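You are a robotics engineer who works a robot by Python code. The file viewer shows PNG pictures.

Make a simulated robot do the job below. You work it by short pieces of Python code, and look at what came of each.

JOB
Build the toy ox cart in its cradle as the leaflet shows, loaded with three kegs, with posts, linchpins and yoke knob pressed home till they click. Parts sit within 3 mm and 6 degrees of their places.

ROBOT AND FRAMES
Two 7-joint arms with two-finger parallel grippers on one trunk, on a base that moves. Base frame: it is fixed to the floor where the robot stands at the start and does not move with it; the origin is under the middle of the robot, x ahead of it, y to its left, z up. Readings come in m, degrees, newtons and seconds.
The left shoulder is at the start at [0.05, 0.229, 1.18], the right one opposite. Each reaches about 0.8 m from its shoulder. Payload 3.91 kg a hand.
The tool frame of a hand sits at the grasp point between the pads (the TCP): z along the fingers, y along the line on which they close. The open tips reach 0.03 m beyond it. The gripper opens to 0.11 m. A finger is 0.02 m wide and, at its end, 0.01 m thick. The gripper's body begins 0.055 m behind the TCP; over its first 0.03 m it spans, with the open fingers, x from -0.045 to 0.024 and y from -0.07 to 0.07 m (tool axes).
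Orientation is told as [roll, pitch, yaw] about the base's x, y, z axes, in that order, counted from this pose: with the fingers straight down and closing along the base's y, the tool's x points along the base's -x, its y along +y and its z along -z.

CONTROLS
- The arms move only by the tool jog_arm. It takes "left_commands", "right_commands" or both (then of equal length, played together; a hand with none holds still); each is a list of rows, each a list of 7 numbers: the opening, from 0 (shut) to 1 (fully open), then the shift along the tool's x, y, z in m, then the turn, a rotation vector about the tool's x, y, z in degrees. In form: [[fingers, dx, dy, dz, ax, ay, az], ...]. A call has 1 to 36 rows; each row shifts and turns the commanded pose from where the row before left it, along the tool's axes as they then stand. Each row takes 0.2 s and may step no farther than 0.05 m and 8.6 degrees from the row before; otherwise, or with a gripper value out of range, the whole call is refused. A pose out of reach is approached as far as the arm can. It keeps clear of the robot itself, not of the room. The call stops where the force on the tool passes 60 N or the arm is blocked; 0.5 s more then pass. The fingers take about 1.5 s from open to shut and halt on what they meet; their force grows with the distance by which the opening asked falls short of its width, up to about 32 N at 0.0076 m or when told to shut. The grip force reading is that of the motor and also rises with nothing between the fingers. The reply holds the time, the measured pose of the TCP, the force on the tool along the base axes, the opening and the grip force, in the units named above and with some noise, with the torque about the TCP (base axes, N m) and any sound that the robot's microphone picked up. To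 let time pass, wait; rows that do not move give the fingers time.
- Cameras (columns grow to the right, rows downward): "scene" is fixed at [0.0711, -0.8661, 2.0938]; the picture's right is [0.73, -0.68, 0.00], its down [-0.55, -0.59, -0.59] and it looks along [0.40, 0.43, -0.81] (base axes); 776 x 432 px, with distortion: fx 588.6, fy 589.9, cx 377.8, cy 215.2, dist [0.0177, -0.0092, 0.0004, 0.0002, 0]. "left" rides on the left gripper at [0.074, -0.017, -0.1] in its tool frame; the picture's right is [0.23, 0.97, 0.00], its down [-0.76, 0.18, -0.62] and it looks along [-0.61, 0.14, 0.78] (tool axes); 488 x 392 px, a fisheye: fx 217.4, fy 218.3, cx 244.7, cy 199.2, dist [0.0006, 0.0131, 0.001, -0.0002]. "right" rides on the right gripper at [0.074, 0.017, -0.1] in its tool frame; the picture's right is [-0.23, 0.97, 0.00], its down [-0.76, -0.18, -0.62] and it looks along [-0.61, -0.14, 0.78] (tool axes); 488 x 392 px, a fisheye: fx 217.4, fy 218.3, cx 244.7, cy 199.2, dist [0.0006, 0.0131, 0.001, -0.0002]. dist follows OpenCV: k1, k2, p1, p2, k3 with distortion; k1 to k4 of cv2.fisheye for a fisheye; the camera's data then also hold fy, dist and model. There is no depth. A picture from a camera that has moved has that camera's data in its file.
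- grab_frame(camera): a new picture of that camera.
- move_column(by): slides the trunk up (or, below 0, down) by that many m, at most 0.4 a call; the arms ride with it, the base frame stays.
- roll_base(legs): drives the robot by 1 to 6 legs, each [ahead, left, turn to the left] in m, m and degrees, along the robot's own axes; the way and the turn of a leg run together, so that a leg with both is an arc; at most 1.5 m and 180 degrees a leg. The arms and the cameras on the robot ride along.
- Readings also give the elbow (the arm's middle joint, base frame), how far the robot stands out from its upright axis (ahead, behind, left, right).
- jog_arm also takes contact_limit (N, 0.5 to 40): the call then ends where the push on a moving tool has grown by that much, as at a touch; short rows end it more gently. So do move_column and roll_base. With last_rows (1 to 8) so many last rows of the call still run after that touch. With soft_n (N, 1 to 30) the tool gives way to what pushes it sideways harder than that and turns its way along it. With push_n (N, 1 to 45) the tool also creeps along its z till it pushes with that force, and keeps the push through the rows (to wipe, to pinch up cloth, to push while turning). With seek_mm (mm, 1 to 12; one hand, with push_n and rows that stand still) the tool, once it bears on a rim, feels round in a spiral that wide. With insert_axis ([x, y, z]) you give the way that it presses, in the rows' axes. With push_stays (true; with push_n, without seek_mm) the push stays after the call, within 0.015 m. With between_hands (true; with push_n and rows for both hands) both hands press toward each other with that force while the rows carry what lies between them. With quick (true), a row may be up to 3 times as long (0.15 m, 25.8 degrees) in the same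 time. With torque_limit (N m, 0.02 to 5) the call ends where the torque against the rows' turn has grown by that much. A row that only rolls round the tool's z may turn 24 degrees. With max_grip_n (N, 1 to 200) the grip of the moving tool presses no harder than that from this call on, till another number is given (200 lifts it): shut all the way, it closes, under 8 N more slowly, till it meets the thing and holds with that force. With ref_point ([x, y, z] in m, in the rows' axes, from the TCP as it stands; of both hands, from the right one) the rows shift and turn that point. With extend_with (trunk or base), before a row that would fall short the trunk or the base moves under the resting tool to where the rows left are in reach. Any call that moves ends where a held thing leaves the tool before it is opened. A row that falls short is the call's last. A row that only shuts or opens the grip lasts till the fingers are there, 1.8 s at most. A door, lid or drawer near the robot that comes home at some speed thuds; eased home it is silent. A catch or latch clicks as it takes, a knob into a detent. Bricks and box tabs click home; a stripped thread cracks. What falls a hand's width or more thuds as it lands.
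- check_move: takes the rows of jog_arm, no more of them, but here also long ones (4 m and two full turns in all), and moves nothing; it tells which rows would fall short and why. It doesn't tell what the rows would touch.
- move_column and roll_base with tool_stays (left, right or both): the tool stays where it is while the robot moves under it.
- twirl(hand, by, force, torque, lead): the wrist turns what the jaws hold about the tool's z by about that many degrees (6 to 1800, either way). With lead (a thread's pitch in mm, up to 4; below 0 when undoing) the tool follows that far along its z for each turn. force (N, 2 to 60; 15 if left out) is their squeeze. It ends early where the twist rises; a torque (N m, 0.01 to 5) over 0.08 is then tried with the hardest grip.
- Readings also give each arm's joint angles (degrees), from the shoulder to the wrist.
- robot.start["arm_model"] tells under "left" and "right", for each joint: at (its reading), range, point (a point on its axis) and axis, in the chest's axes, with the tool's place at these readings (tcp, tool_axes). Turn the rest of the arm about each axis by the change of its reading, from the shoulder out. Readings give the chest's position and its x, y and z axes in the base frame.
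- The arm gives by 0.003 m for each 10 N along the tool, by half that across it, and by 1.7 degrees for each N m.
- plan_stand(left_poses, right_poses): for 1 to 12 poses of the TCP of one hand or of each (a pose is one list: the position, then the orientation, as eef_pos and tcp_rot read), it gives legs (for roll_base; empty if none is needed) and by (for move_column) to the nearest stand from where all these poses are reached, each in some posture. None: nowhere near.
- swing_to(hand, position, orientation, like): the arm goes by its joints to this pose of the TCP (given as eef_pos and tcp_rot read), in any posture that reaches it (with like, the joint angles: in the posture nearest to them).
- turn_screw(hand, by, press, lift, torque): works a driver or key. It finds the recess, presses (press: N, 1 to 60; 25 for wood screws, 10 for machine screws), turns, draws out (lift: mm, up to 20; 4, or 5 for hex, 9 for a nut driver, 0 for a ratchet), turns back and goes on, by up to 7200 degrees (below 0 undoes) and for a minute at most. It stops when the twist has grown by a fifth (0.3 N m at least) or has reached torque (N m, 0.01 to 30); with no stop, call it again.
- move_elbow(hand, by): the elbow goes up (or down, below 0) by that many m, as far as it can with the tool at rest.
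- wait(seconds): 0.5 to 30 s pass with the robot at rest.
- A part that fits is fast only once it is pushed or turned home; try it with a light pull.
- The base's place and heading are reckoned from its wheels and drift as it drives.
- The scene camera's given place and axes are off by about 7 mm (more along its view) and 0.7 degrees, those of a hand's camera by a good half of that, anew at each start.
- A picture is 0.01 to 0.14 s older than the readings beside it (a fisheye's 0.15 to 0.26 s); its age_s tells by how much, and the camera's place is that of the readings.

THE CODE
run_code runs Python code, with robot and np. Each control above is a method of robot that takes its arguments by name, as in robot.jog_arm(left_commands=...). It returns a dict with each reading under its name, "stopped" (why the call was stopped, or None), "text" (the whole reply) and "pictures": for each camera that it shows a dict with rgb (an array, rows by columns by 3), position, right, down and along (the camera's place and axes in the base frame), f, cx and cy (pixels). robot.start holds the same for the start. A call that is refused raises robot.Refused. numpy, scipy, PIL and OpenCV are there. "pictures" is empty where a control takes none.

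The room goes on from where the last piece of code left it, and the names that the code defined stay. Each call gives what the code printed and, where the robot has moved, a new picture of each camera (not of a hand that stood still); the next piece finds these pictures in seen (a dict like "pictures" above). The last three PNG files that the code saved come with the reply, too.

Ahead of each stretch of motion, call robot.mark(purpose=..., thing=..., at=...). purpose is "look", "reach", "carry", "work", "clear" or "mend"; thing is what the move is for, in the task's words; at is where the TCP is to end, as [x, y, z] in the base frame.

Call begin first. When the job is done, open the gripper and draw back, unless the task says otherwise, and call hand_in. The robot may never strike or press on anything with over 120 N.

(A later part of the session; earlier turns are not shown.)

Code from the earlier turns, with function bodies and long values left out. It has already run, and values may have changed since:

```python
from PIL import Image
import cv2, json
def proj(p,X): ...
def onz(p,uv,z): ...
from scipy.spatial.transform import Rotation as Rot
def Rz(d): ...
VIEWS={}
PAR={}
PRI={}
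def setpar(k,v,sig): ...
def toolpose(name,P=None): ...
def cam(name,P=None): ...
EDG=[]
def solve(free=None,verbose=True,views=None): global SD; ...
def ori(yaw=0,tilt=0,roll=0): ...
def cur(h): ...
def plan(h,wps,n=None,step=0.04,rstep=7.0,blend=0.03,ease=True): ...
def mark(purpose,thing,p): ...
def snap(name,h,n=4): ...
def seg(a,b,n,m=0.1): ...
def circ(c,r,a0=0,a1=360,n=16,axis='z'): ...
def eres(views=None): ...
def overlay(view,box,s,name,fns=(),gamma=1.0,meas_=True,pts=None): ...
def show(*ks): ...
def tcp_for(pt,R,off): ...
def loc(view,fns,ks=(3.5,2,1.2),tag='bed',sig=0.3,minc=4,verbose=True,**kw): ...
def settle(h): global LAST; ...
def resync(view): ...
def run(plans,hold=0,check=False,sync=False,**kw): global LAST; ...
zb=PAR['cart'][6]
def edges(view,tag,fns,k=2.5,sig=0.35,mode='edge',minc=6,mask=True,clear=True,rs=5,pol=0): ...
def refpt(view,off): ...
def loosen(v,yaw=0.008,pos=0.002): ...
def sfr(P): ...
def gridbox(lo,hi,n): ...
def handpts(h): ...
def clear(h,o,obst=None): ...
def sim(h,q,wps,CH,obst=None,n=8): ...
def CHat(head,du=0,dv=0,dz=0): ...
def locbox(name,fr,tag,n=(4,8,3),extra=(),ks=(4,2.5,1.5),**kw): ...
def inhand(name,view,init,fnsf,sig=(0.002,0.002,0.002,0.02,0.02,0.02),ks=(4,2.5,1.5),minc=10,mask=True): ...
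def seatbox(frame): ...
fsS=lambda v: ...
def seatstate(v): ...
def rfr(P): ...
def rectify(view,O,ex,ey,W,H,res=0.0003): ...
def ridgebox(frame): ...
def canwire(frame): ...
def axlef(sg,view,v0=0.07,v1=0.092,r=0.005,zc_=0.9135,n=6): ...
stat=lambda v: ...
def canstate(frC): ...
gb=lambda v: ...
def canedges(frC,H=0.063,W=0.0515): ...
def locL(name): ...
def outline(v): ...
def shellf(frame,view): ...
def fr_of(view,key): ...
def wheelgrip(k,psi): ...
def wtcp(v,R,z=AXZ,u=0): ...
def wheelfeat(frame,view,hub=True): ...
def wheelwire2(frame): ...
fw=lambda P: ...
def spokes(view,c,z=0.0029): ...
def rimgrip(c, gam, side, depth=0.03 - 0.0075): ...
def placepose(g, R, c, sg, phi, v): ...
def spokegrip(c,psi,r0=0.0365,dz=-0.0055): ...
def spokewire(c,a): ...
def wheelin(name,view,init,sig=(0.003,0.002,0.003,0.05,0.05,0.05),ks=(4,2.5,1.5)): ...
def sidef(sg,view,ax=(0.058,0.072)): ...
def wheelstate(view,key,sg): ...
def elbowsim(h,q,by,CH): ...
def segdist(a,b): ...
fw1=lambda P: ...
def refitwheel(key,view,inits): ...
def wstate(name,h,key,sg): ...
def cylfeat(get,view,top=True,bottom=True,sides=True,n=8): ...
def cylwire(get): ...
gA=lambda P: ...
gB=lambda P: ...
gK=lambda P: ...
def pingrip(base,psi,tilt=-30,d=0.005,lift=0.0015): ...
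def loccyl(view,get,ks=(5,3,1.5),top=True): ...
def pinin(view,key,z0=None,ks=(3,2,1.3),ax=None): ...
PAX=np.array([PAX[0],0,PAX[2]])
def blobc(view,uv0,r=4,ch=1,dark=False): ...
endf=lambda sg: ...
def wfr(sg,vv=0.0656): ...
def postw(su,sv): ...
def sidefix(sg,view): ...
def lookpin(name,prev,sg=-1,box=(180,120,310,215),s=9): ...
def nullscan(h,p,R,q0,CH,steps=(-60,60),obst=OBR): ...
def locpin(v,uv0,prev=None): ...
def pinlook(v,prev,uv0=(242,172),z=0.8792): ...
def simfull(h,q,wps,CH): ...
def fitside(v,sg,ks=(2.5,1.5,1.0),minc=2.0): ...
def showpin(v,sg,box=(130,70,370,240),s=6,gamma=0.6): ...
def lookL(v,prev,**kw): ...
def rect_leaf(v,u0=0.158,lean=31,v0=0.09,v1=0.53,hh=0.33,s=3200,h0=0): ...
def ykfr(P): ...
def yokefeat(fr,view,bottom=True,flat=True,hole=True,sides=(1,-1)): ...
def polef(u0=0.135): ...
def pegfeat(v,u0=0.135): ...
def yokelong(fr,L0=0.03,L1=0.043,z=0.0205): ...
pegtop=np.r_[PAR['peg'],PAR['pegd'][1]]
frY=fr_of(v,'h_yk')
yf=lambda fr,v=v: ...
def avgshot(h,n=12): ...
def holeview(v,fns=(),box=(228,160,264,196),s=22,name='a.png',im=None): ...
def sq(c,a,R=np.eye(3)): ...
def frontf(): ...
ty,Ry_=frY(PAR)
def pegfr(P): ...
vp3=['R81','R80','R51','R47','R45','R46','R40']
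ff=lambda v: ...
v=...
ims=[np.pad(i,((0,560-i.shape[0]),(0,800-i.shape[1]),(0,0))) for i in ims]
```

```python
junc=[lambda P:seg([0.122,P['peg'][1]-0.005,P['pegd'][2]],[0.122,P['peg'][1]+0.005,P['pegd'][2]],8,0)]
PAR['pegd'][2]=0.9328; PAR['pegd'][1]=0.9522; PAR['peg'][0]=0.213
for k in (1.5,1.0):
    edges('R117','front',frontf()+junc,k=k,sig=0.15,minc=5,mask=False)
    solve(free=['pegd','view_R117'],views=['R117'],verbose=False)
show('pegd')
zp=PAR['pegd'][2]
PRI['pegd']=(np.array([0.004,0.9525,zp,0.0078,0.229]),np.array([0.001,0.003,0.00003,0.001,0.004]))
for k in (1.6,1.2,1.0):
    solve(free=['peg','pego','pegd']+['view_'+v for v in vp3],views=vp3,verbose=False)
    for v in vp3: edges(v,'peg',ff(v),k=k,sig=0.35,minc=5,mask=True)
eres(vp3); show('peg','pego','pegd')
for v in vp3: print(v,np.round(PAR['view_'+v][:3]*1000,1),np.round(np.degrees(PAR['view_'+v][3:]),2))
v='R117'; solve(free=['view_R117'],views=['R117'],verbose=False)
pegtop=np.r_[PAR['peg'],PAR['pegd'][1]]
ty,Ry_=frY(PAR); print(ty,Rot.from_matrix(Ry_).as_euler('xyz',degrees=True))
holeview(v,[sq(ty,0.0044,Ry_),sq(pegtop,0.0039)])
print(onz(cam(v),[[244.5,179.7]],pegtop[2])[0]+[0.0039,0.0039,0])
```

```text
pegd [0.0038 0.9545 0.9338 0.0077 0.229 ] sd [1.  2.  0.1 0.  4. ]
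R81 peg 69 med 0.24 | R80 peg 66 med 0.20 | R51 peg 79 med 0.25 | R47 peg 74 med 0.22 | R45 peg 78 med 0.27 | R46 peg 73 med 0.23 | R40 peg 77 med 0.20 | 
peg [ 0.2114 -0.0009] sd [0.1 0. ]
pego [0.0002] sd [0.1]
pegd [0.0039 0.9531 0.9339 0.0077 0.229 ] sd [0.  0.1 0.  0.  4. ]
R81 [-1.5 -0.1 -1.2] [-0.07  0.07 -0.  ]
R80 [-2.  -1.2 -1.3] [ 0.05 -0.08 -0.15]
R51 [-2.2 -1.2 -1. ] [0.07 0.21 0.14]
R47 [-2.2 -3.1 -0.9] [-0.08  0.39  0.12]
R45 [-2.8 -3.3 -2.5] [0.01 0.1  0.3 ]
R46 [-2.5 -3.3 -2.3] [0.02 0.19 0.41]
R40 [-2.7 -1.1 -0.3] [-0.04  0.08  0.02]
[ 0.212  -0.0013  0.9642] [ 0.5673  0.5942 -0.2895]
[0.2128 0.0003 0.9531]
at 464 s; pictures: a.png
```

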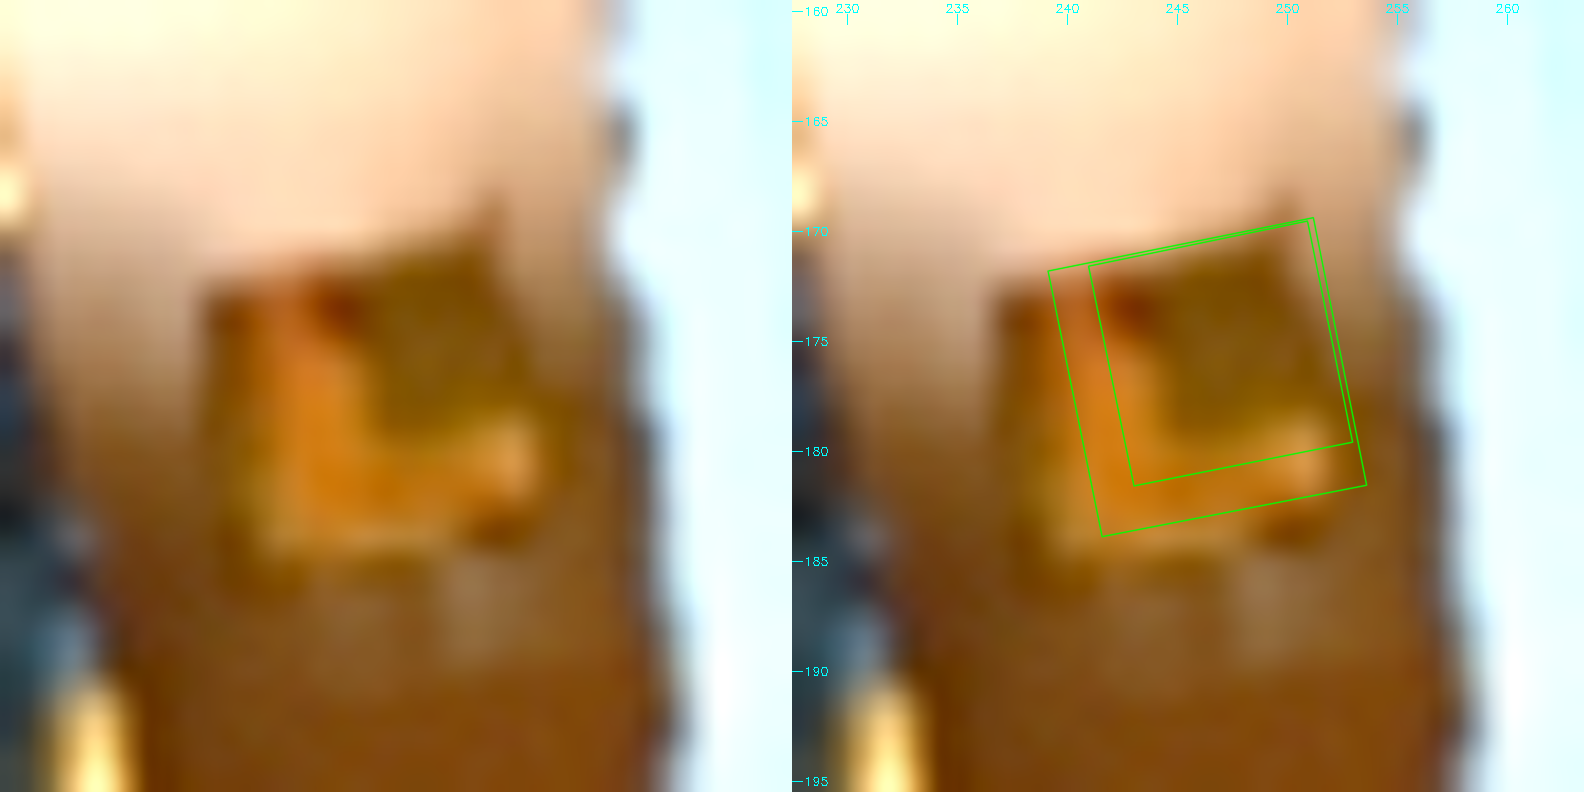

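```python
h='right'; resync('R117')
PAR['peg'][0]=0.2119; pegtop=np.r_[0.2119,-0.0004,0.9531]
t,R=cur(h); ty,Ry_=frY(PAR); d=pegtop+[0,0,0.0025]-ty; print(np.round(d*1000,1))
Rn=Rz(0.28)@R
pl=[(t+d*np.array([min(1,2*s),min(1,2*s),s]),Rn,0) for s in (0.2,0.4,0.6,0.75,0.88,1.0)]
r=run({h:pl},hold=4,contact_limit=2)
def lookY(v,prev):
    global frY
    snap(v,'right',n=8); PAR['view_'+v]=PAR['view_'+prev].copy(); PRI['view_'+v]=(np.zeros(6),np.array([0.004,0.004,0.0015,0.002,0.002,0.015]))
    loc(v,frontf(),ks=(2.5,1.5,1.0),tag='front',mask=False)
    frY=fr_of(v,'h_yk'); ty,Ry_=frY(PAR); print('yoke',np.round(ty,4),np.round(Rot.from_matrix(Ry_).as_euler('xyz',degrees=True),2))
    holeview(v,[sq(ty,0.0044,Ry_),sq(ty+Ry_@[0,0,0.012],0.0044,Ry_),sq(pegtop,0.0038)])
lookY('R118','R117')
```

```text
[-0.1  0.9 -8.6]
right t=466.2 pos [0.2151 -0.0083 0.9901] meas-cmd [3.4 0.7 1.2] [0.50 0.00 0.07] F [-0.1 -0.3 -0.2] T [-0.00 -0.01 0.02] w 0.0193 gf 32.4 q [99 38 -109 75 -58 55 -44]
R118 front 43 med 0.06 | 
view corr [-3.  -1.2  0.6] [-0.03  0.02 -0.09] tool [ 0.2122 -0.0086  0.9905]
yoke [0.2124 0.0001 0.9572] [0.52 0.49 0.33]
at 466 s; pictures: scene, right, a.png
```

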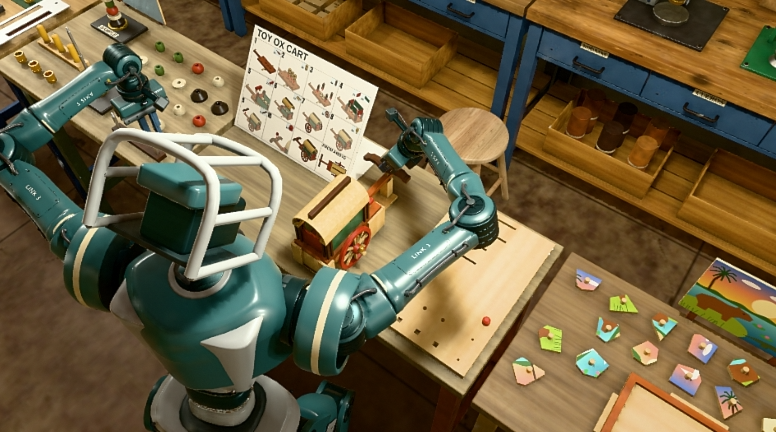

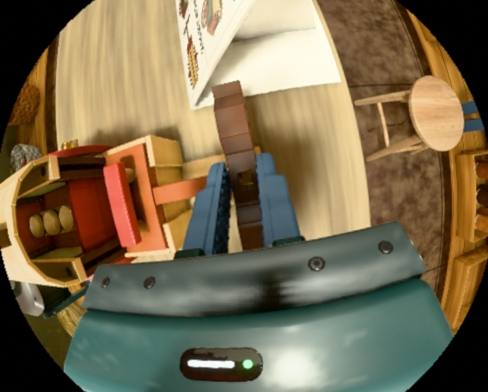

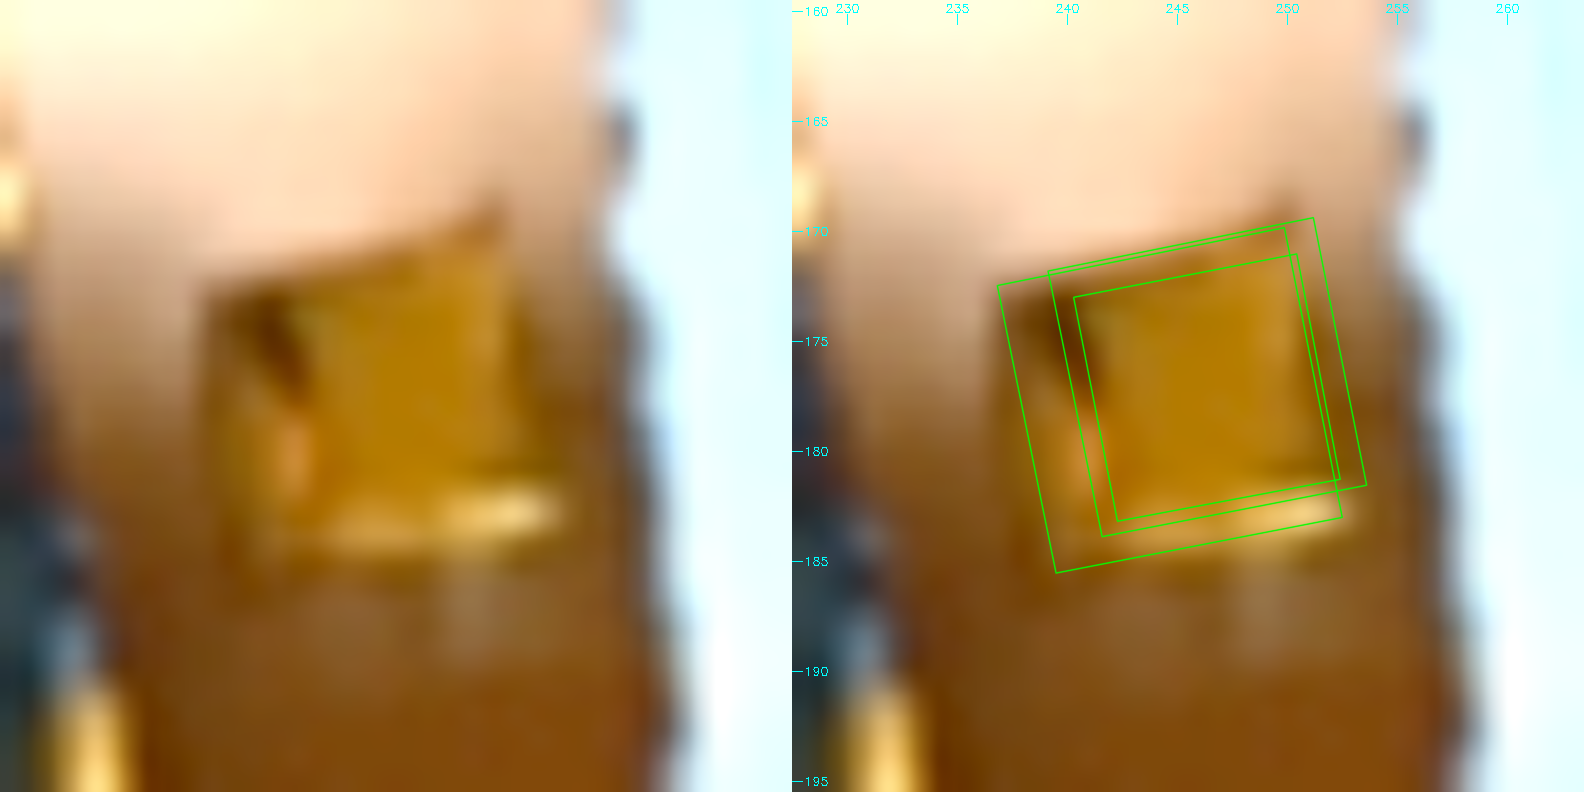

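```python
h='right'; resync('R118')
t,R=cur(h)
zs=np.cumsum([0.0008]*8+[0.0012]*2+[0.0018]*7+[0.001]*4); print(zs[-1])
r=run({h:[(t+[0,0.0001,0]-np.array([0,0,z]),R,0) for z in zs]},hold=2,contact_limit=3)
if r['stopped']: settle(h)
lookY('R119','R118')
```

```text
0.025400000000000002
right t=470.5 pos [0.2140 -0.0112 0.9695] meas-cmd [1.8 -2.7 4.4] [0.50 -0.08 0.02] F [-0.2 0.5 0.7] T [-0.00 -0.02 -0.01] w 0.0193 gf 32.2 q [96 38 -110 75 -59 53 -45]
   ["stopped in row 19 (right hand): the force on the tool changed by as much as was asked; the commanded pose now lies on the row's line, as far along as the tool got"]
right t=471.0 pos [0.2138 -0.0115 0.9695] meas-cmd [-0.2 -0.3 0.0] [0.60 -0.08 0.02] F [1.5 0.1 0.6] T [0.05 -0.07 0.00] w 0.0193 gf 32.1 q [96 38 -110 75 -59 53 -44]
R119 front 42 med 0.08 | 
view corr [-2.5  1.2 -0. ] [ 0.02  0.02 -0.03] tool [ 0.2116 -0.0092  0.9695]
yoke [ 0.2119 -0.0005  0.9361] [0.59 0.35 0.32]
at 471 s; pictures: scene, right, a.png
```

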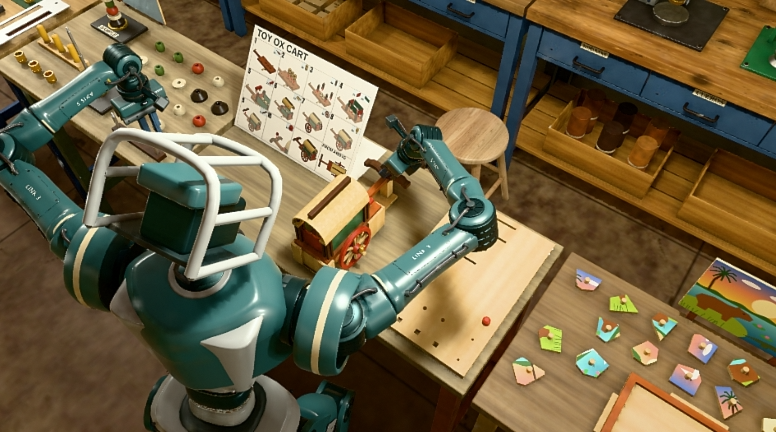

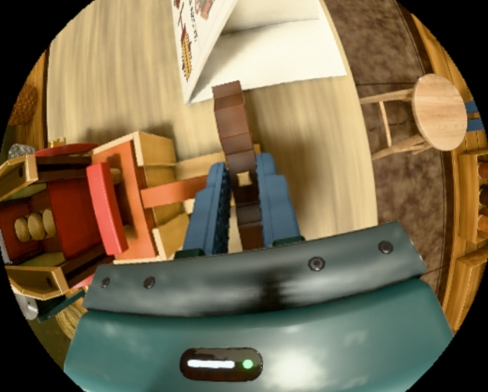

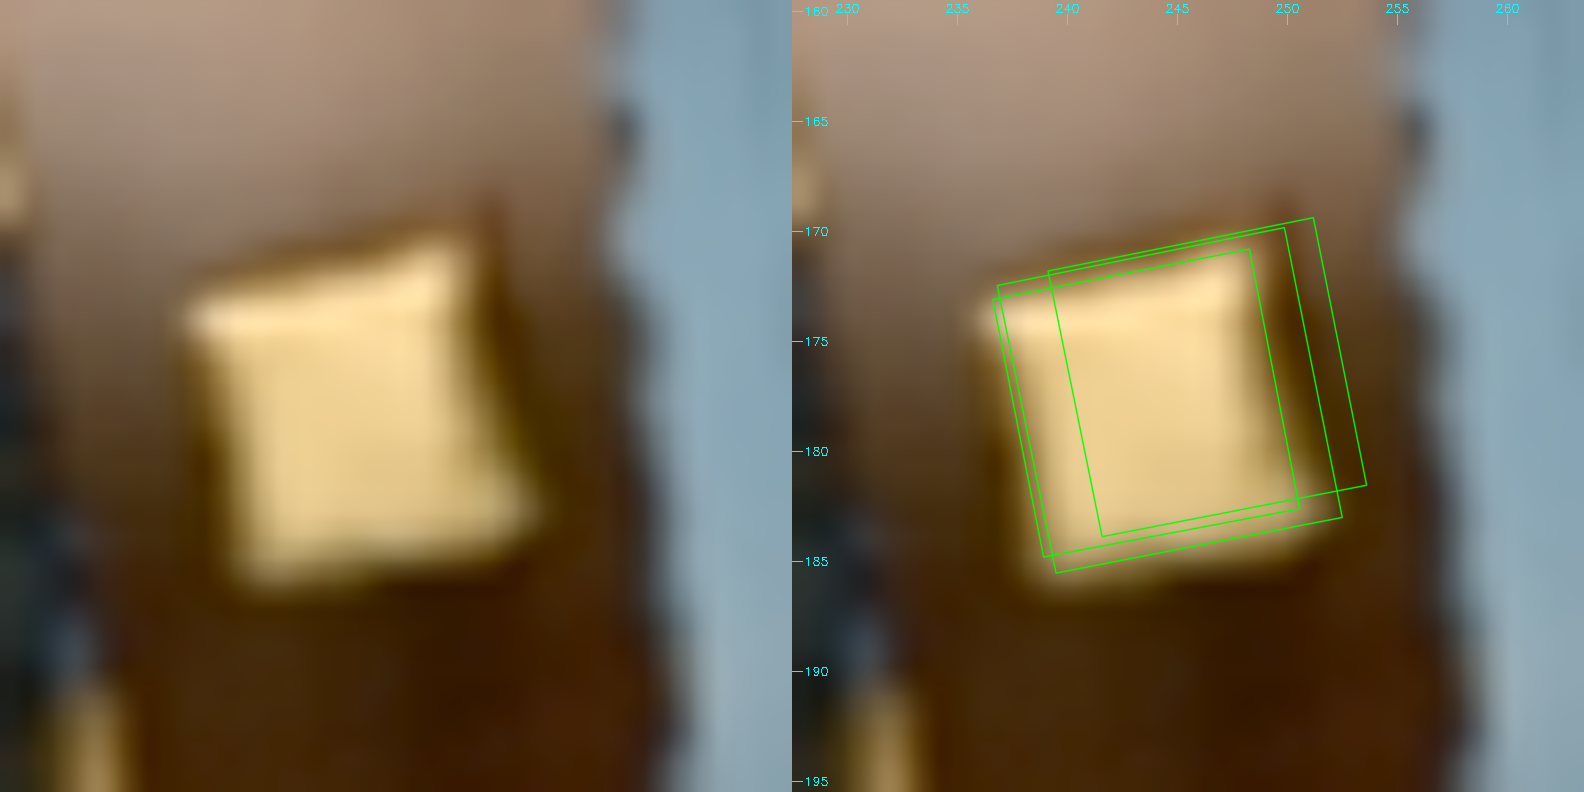

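```python
h='right'; resync('R119')
t,R=cur(h)
mark('clear','yoke',t+[0,-0.02,0.05])
r=run({h:[(t+[0.0002,0,0],R,0.030/0.11)]*3})
snap('R120',h,n=6); v='R120'; PAR['view_'+v]=PAR['view_R119'].copy(); PRI['view_'+v]=(np.zeros(6),np.array([0.004,0.004,0.0015,0.002,0.002,0.015]))
loc(v,frontf(),ks=(2.5,1.5,1.0),tag='front',mask=False)
setpar('yk2',[0.2119,-0.0005,0.9345,0,0,0],[0.002,0.002,0.002,0.03,0.02,0.05])
def yk2fr(P): x=P['yk2']; return x[:3],Rot.from_rotvec(x[3:]).as_matrix()
yf2=lambda v:yokefeat(yk2fr,v,bottom=False,hole=False)+yokelong(yk2fr)[0:1]+yokelong(yk2fr)[2:3]
setpar('pegt',[0.2119,-0.0004,0.0038],[0.002,0.002,0.001])
def pegtf():
    cs=[(-1,-1),(-1,1),(1,1),(1,-1)]
    return [lambda P,a=cs[i],b=cs[(i+1)%4]:np.r_[P['pegt'][:2],0.9531]+seg([*a,0],[*b,0],4,0.2)*P['pegt'][2] for i in range(4)]
for k in (2,1.3,1.0):
    edges(v,'yk2',yf2(v),k=k,sig=0.35,minc=4,mask=False); edges(v,'pegt',pegtf(),k=k,sig=0.3,minc=6,mask=False); solve(free=['yk2','pegt'],views=[v],verbose=False)
eres([v]); show('yk2','pegt'); print(np.degrees(PAR['yk2'][3:]))
overlay(v,(170,70,320,250),6,'a.png',yf2(v)+pegtf(),gamma=0.7)
```

```text
right t=472.0 pos [0.2137 -0.0116 0.9694] meas-cmd [1.9 -2.4 -0.1] [0.60 -0.08 -0.08] F [-0.0 -0.3 0.2] T [0.02 -0.00 -0.04] w 0.0301 gf 0.2 q [96 38 -110 75 -59 53 -44]
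R120 front 42 med 0.08 | 
view corr [-2.6  1.2 -0.1] [0.01 0.01 0.09] tool [ 0.2115 -0.0093  0.9693]
R120 front 42 med 0.08 | R120 yk2 33 med 0.21 | R120 pegt 14 med 0.22 | 
yk2 [ 0.2113 -0.0009  0.9353 -0.0159  0.0252  0.0155] sd [ 0.2  0.2  0.5 21.3 16.1  4.7]
pegt [ 0.2121 -0.0008  0.004 ] sd [0.1 0.1 0.1]
[-0.9136  1.4431  0.8907]
at 472 s; pictures: scene, right, a.png
```

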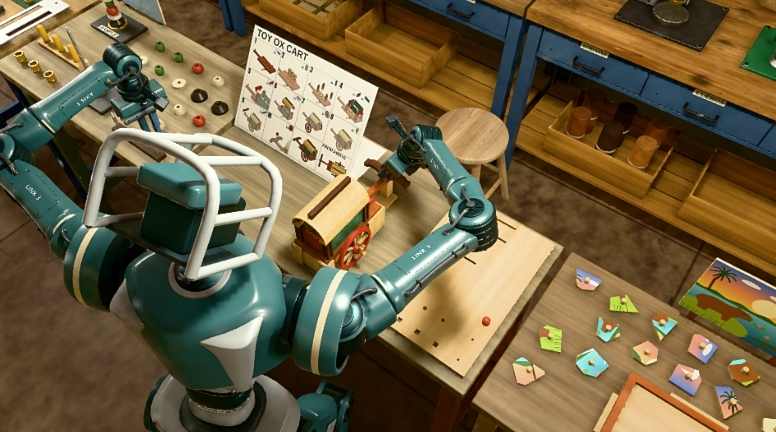

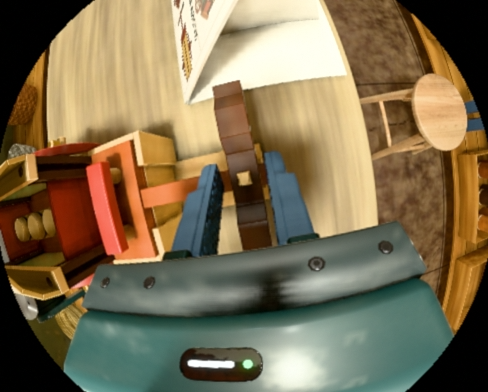

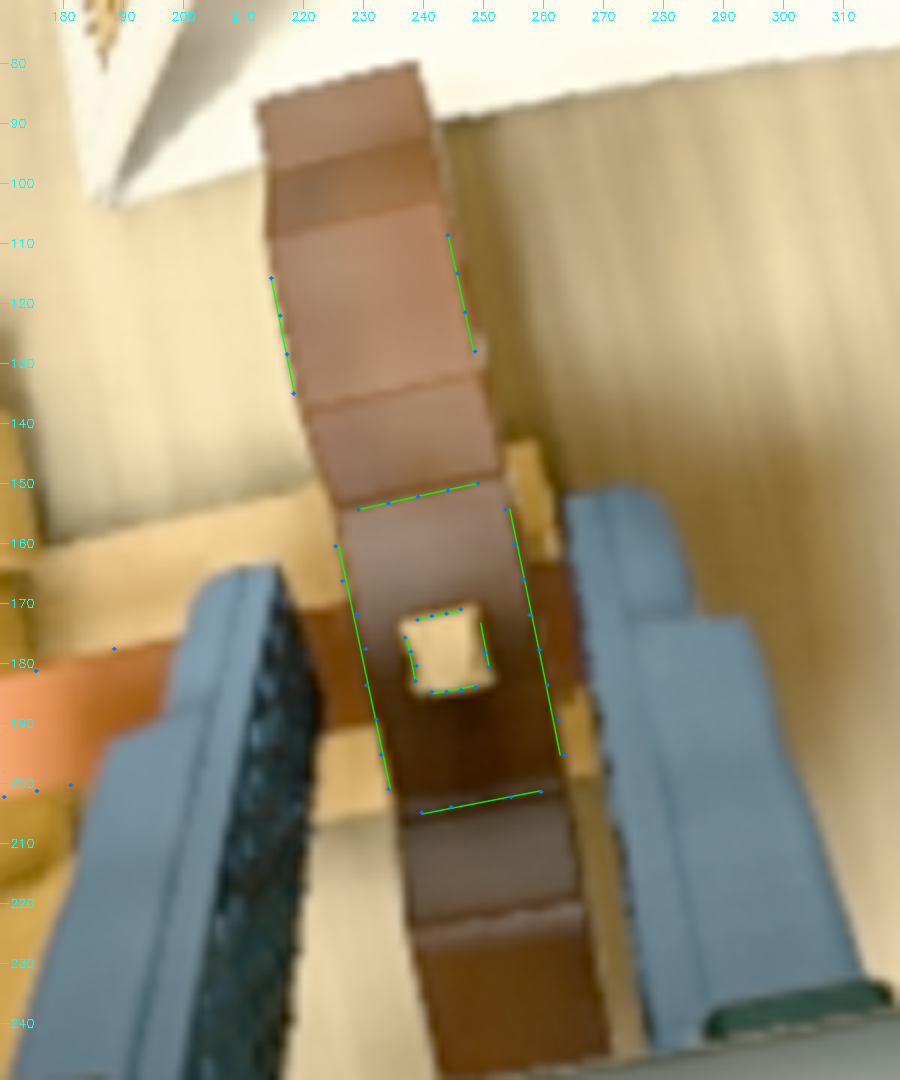

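```python
h='right'; resync('R120')
pegtop=np.r_[PAR['pegt'][:2],0.9531]
kb=np.r_[PAR['knob'],0.8672]; pgK,RgK=pingrip(kb,-89,-30,d=0.004,lift=0.002)
t,R=cur(h)
mark('reach','yoke knob',pgK)
pl=plan(h,[(t+[0,0,0.02],R,0.03),(t+[0,-0.015,0.05],R,0.03),((0.19,-0.16,1.01),RgK,0.032),(pgK+[0,0,0.07],RgK,0.034),(pgK+[0,0,0.026],RgK,0.034)],step=0.04,blend=0.03); print(len(pl))
r=run({h:pl},hold=3)
snap('R121',h); v='R121'; loosen(v,0.004,0.004)
overlay(v,(190,120,300,220),9,'a.png',cylwire(gK),gamma=0.9)
```

```text
16
right t=475.9 pos [0.0461 -0.4247 0.9243] meas-cmd [1.8 -2.2 -1.2] [0.20 0.09 -0.10] F [0.3 0.1 -0.1] T [0.01 -0.01 -0.02] w 0.0331 gf 0.0 q [106 110 -117 101 -67 75 -84]
at 476 s; pictures: scene, right, a.png
```

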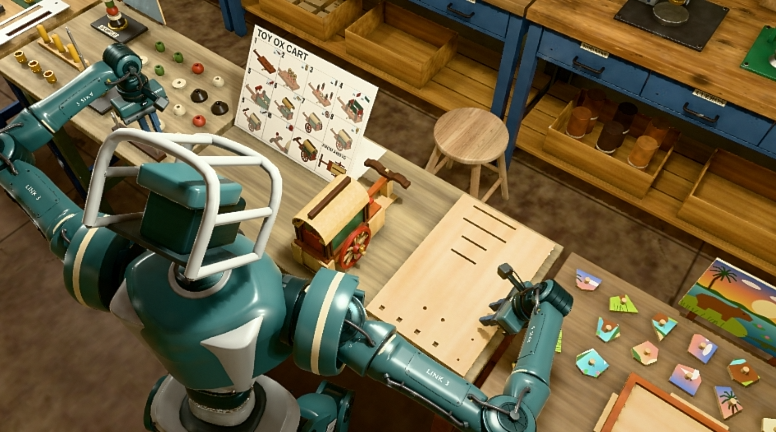

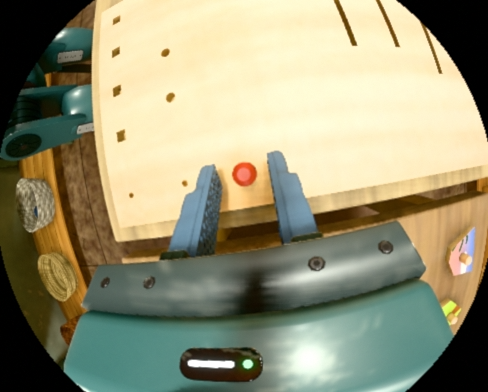

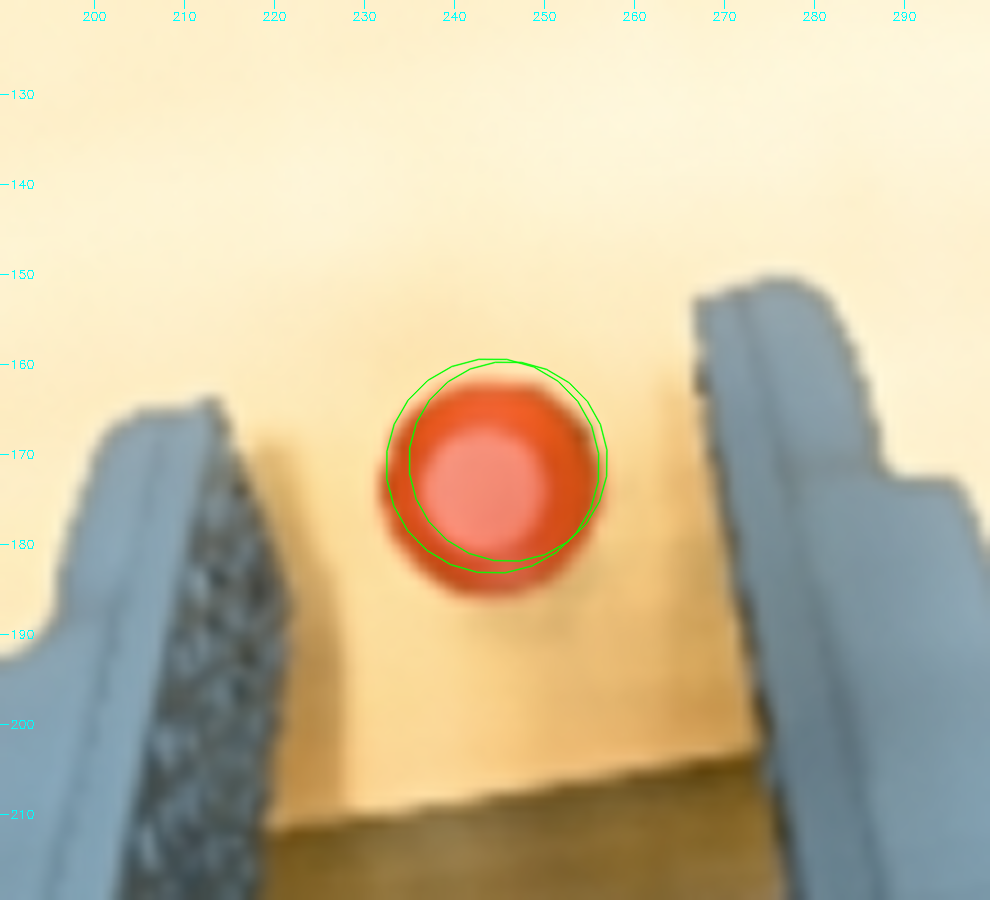

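```python
h='right'; v='R121'
kcirc=lambda z=0.0112,r=0.0092:[lambda P:circ(np.r_[P['knob'],0.8672+z],r,0,360,28)]
PRI['view_'+v]=(np.zeros(6),np.array([0.004,0.004,0.0002,0.001,0.001,0.001]))
loc(v,kcirc(),ks=(4,2.5,1.5),tag='cyl',sig=0.4,minc=6,mask=False)
resync(v); t,R=cur(h); print(np.round((pgK-t)*1000,1))
pl=[(t+(pgK-t)*np.array([min(1,1.6*s),min(1,1.6*s),s]),RgK,(0.034-0.006*s)/0.11) for s in (0.12,0.3,0.5,0.68,0.82,0.93,1.0)]
r=run({h:pl},hold=3,contact_limit=3)
snap('R122',h); v='R122'; PAR['view_'+v]=PAR['view_R121'].copy(); PRI['view_'+v]=PRI['view_R121']
loc(v,kcirc(),ks=(4,2.5,1.5),tag='cyl',sig=0.4,minc=6,mask=False)
t,R=toolpose(v); print('knob base in tool',np.round(R.T@(kb-t)*1000,1),'target',np.round(RgK.T@(kb-pgK)*1000,1),'corner z',(t+R@[-0.0096,0,0.0295])[2])
overlay(v,(205,140,285,215),12,'a.png',cylwire(gK),gamma=0.9)
```

```text
R121 cyl 28 med 0.23 | 
view corr [ 0.6  1.9 -0.1] [-0. -0. -0.] tool [ 0.0467 -0.4225  0.9239]
[ -2.5   0.  -24.4]
right t=478.1 pos [0.0446 -0.4240 0.8997] meas-cmd [0.3 -1.6 0.2] [0.20 0.09 -0.00] F [-0.1 0.0 -0.3] T [-0.02 -0.01 0.03] w 0.0282 gf 0.1 q [105 109 -121 100 -66 70 -87]
R122 cyl 28 med 0.25 | 
view corr [ 0.3  1.1 -0.2] [-0. -0. -0.] tool [ 0.045  -0.4227  0.899 ]
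knob base in tool [-6.7 -0.7 32.8] target [-7.1 -0.  33.2] corner z 0.8686340190868383
at 478 s; pictures: scene, right, a.png
```

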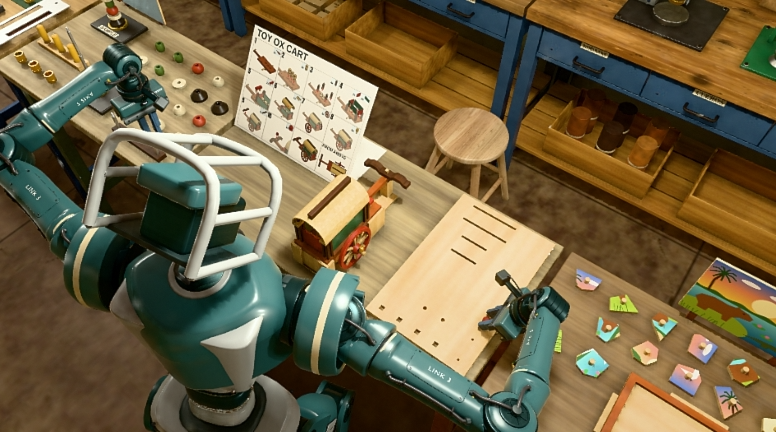

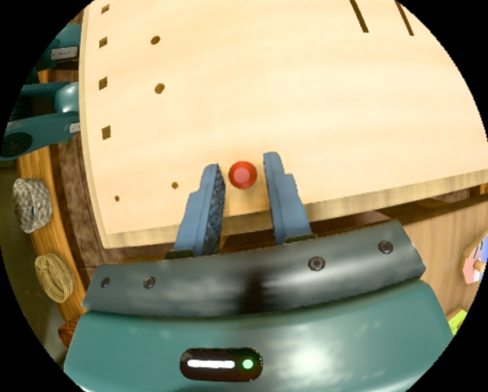

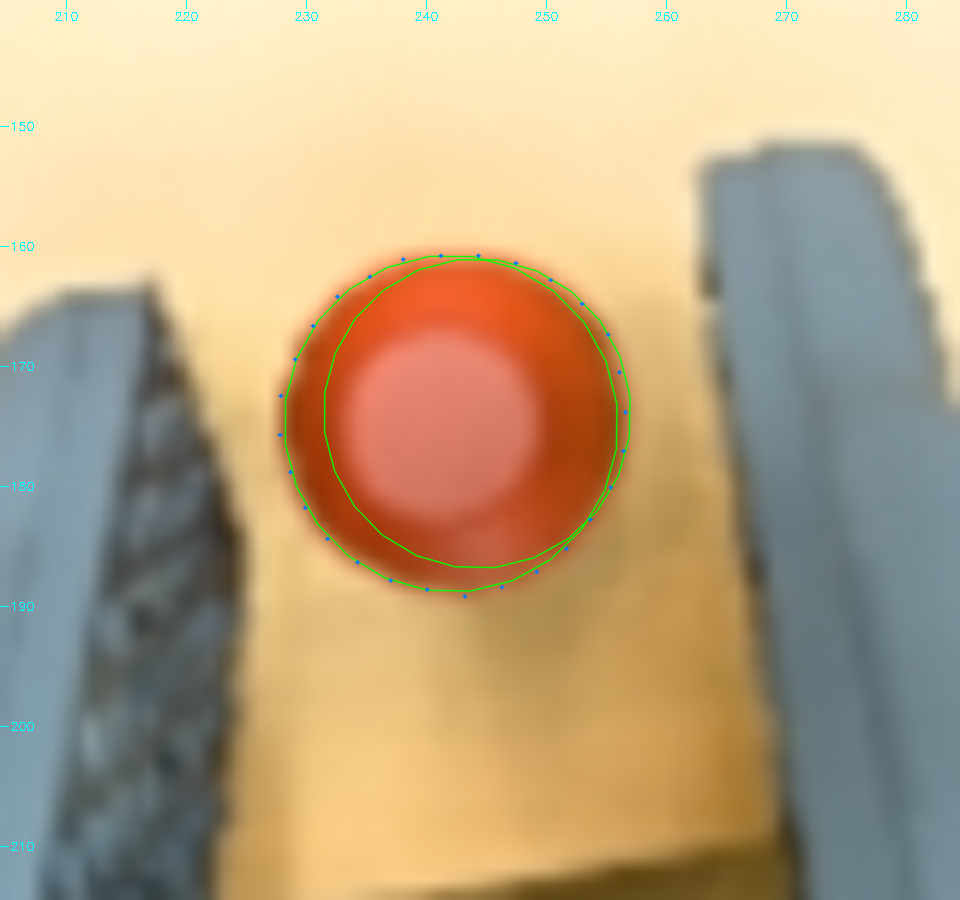

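```python
h='right'; resync('R122')
t,R=cur(h)
r=run({h:[(t,R,0.0)]},hold=2,max_grip_n=30)
snap('R123',h); v='R123'; PAR['view_'+v]=PAR['view_R122'].copy()
def knobfit(v,init,key='h_kn'):
    """knob base centre in the tool frame; axis kept as PAX, height along the axis held"""
    setpar(key,init,[0.002,0.002,0.002])
    e1=np.array([0,1.,0]); e2=np.cross(PAX,e1); e2/=np.linalg.norm(e2); b0=np.array(init)@PAX
    def ring(z,r,a0,a1,n):
        def f(P):
            t,R=toolpose(v,P); b=P[key]-PAX*(P[key]@PAX-b0); a=np.radians(np.linspace(a0,a1,n))[:,None]
            return t+(b+PAX*z+r*(np.cos(a)*e1+np.sin(a)*e2))@R.T
        return f
    fns=[ring(0.0112,0.0093,40,140,10),ring(0.0112,0.0093,220,320,10)]
    top=[ring(0.0175,0.005,0,345,24)]
    for k in (2.5,1.5,1.0):
        edges(v,key,fns+top,k=k,sig=0.35,minc=5,mask=False); solve(free=[key],views=[v],verbose=False)
    b=PAR[key]-PAX*(PAR[key]@PAX-b0); eres([v]); print('knob base in tool',np.round(b*1000,2))
    return b,fns+top+[ring(0.0112,0.0093,0,360,30)]
tt,RR=toolpose('R122'); KB0=RR.T@(kb-tt)
# check of this model on the free-standing knob
b,f=knobfit('R122',KB0); a=overlay('R122',(220,150,268,200),16,None,f,gamma=0.9)
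KB,f=knobfit('R123',KB0*[1,0,1]); b=overlay('R123',(220,150,268,200),16,None,f,gamma=0.9)
Image.fromarray(np.hstack([a,b])).save('a.png')
```

```text
right t=479.1 pos [0.0446 -0.4240 0.8997] meas-cmd [-0.5 -1.3 0.7] [0.20 0.09 -0.00] F [-0.1 -0.2 0.0] T [-0.01 -0.02 -0.04] w 0.0178 gf 31.9 q [105 109 -121 100 -66 70 -87]
R122 cyl 28 med 0.25 | R122 h_kn 44 med 0.14 | 
knob base in tool [-6.69 -0.65 32.85]
R123 h_kn 44 med 0.18 | 
knob base in tool [-6.71  0.25 32.84]
at 479 s; pictures: scene, right, a.png
```

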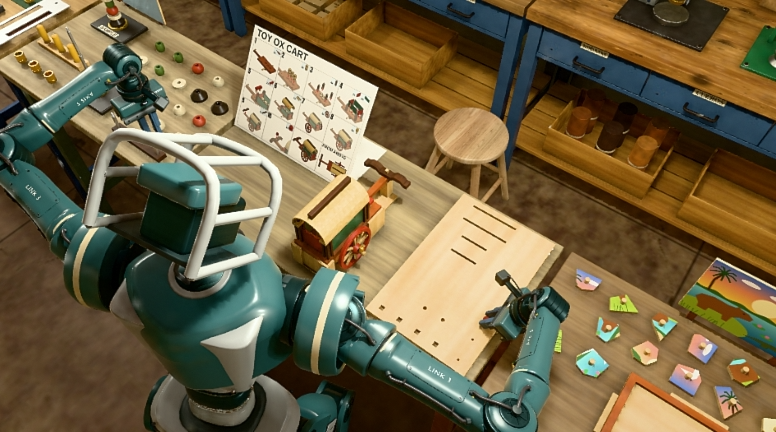

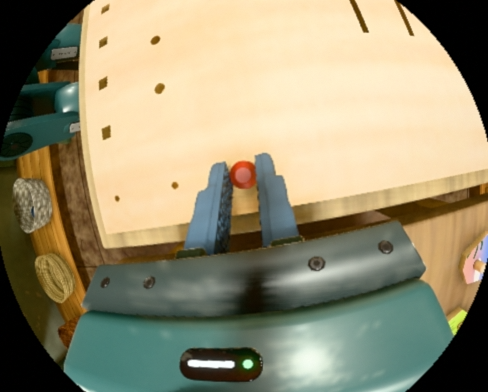

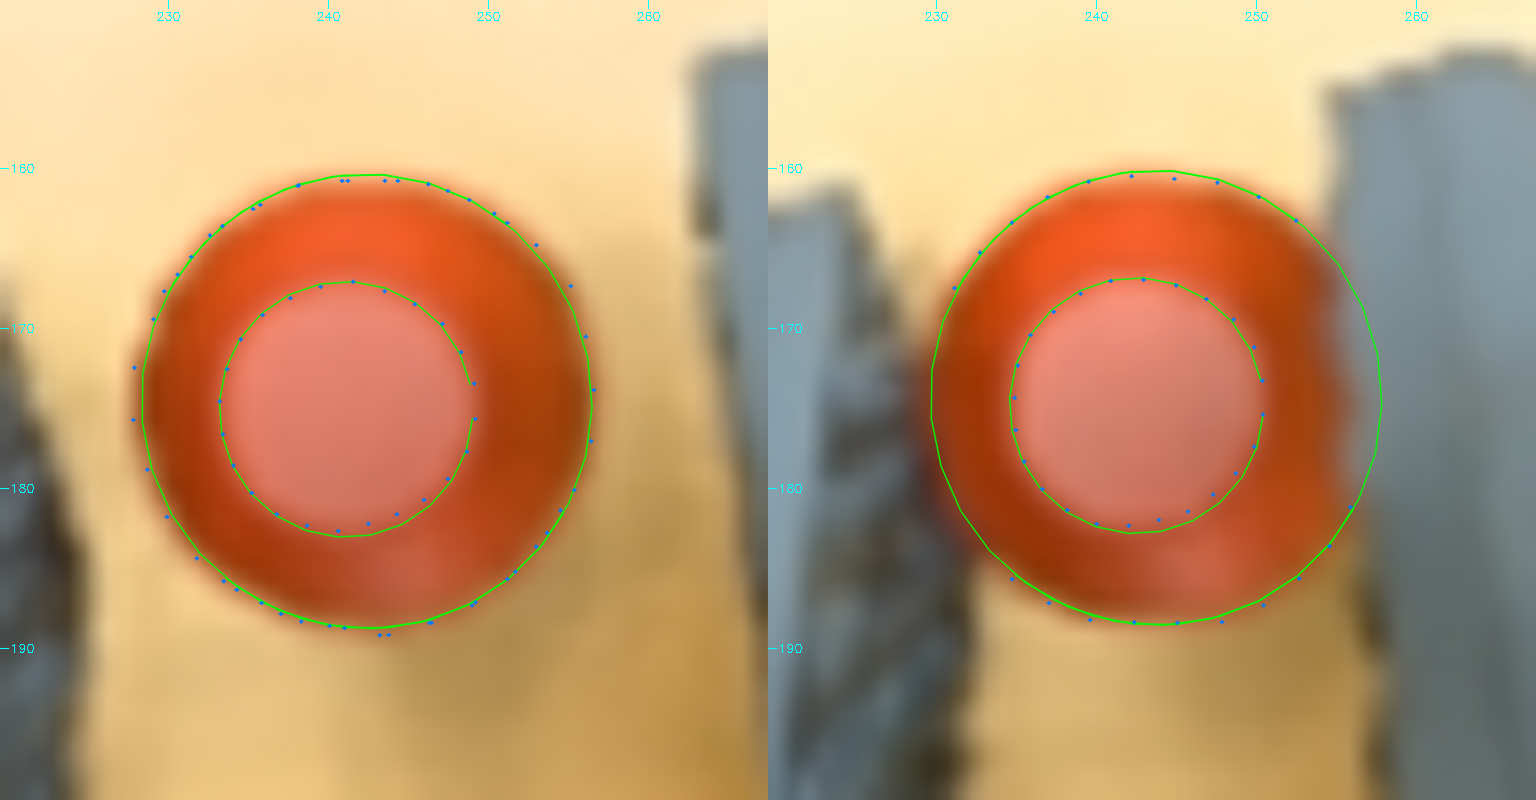

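```python
h='right'
RK=ori(-90,-30); pk=tcp_for(pegtop+[0,0,0.007],RK,KB)
mark('carry','yoke knob',tcp_for(np.r_[pegtop[:2],0.946],RK,KB))
t,R=cur(h)
pl=plan(h,[(t+[0,0,0.03],R,0),(t+[0.04,0.06,0.09],R,0),(np.r_[0.2,-0.13,pk[2]+0.03],RK,0),(pk+[0,0,0.022],RK,0),(pk,RK,0)],step=0.038,blend=0.03); print(len(pl))
r=run({h:pl},hold=4)
def lookK(v,prev,box=(190,120,300,220),s=9):
    global KB
    snap(v,'right',n=6); PAR['view_'+v]=PAR['view_'+prev].copy(); PRI['view_'+v]=(np.zeros(6),np.array([0.004,0.004,0.0015,0.002,0.002,0.015]))
    loc(v,frontf(),ks=(3.5,2.5,1.5,1.0),tag='front',mask=False)
    b,f=knobfit(v,KB); p=refpt(v,b); print('knob base',np.round(p,4),'off',np.round((p-pegtop)*1000,1),'axis',np.round(toolpose(v)[1]@PAX,3))
    overlay(v,box,s,'a.png',f+frontf()+yf2(v)+pegtf(),gamma=0.8); return p
p=lookK('R124','R118',box=(100,100,300,260),s=7)
```

```text
17
right t=483.4 pos [0.2106 -0.0116 0.9934] meas-cmd [-1.2 -0.3 1.5] [0.30 0.17 0.35] F [0.1 -0.1 -0.1] T [0.03 -0.04 0.05] w 0.0178 gf 32.0 q [100 39 -110 77 -59 55 -43]
R124 front 38 med 0.11 | 
view corr [-4.5 -0.4  0.8] [ 0.02  0.01 -0.2 ] tool [ 0.205  -0.0114  0.9937]
R124 front 38 med 0.11 | R124 h_kn 42 med 0.19 | 
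knob base in tool [-6.85  0.28 32.76]
knob base [ 0.2052 -0.0008  0.9619] off [-6.9 -0.1  8.8] axis [ 0.002 -0.002  1.   ]
at 483 s; pictures: scene, right, a.png
```

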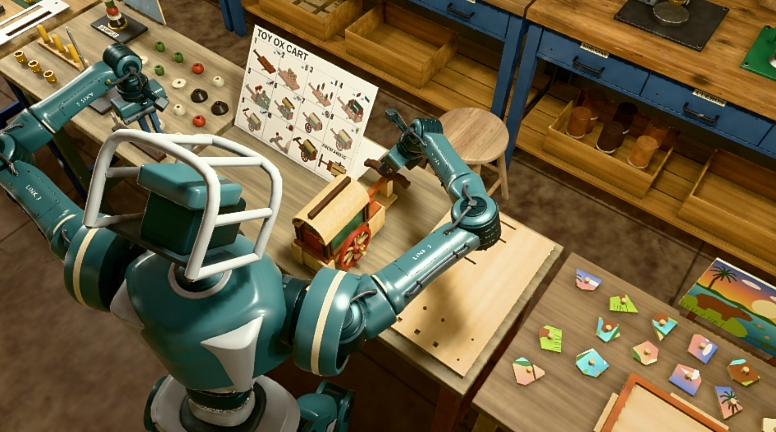

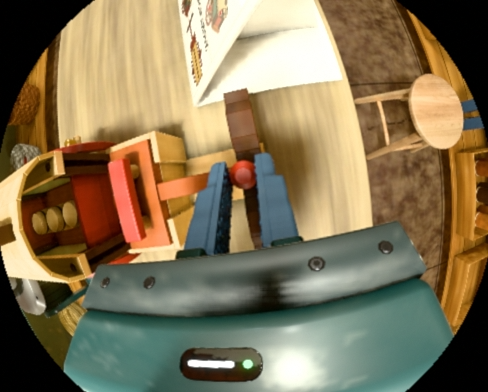

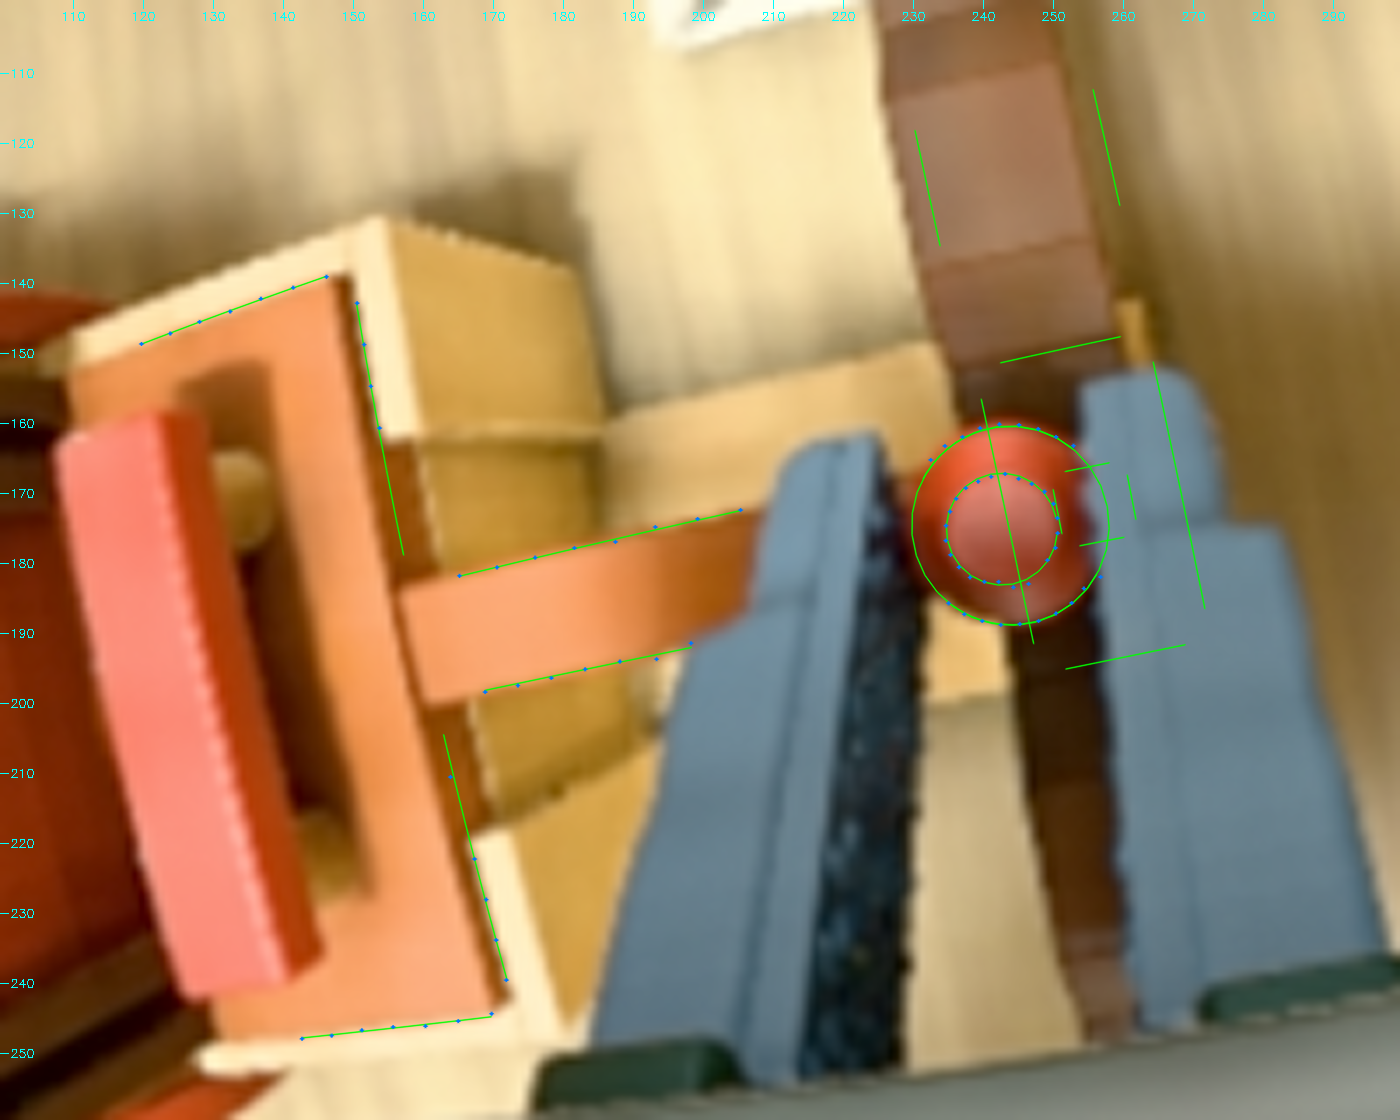

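```python
def yk2vis():
    fr=yk2fr
    def S(a,b,n):
        def g(P):
            t,R=fr(P); return seg(a,b,n,0)@R.T+t
        return g
    w,th,L,_=PAR['ykd']
    return yokelong(fr)[0:1]+yokelong(fr)[2:3]+[S([-w*0.7,L,th],[w*0.7,L,th],6)]
def lookK(v,prev,box=(190,120,300,220),s=9,new=True,init=None):
    if new: snap(v,'right',n=6)
    PAR['view_'+v]=PAR['view_'+prev].copy() if init is None else np.array(init,float); PRI['view_'+v]=(np.zeros(6),np.array([0.004,0.004,0.0015,0.002,0.002,0.015]))
    EDG[:]=[e for e in EDG if e[0]!=v]
    loc(v,yk2vis()+frontf()[:2]+frontf()[4:],ks=(3.5,2.5),tag='front',mask=False,verbose=False)
    loc(v,yk2vis()+frontf(),ks=(1.3,1.0),tag='front',mask=False)
    b,f=knobfit(v,KB); p=refpt(v,b); print('knob base',np.round(p,4),'off',np.round((p-pegtop)*1000,1),'axis',np.round(toolpose(v)[1]@PAX,3))
    overlay(v,box,s,'a.png',f+frontf()+yk2vis()+pegtf(),gamma=0.8); return p
p=lookK('R124',None,box=(100,100,300,260),s=7,new=False,init=[-0.001,0,0,0,0,0])
```

```text
R124 front 57 med 0.22 | 
view corr [-1.5 -1.1  0.2] [ 0.17  0.04 -0.52] tool [ 0.208  -0.0121  0.9931]
R124 front 57 med 0.22 | R124 h_kn 42 med 0.19 | 
knob base in tool [-6.85  0.28 32.76]
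knob base [ 0.2082 -0.0014  0.9614] off [-3.9 -0.7  8.3] axis [ 0.003 -0.004  1.   ]
at 483 s; pictures: a.png
```

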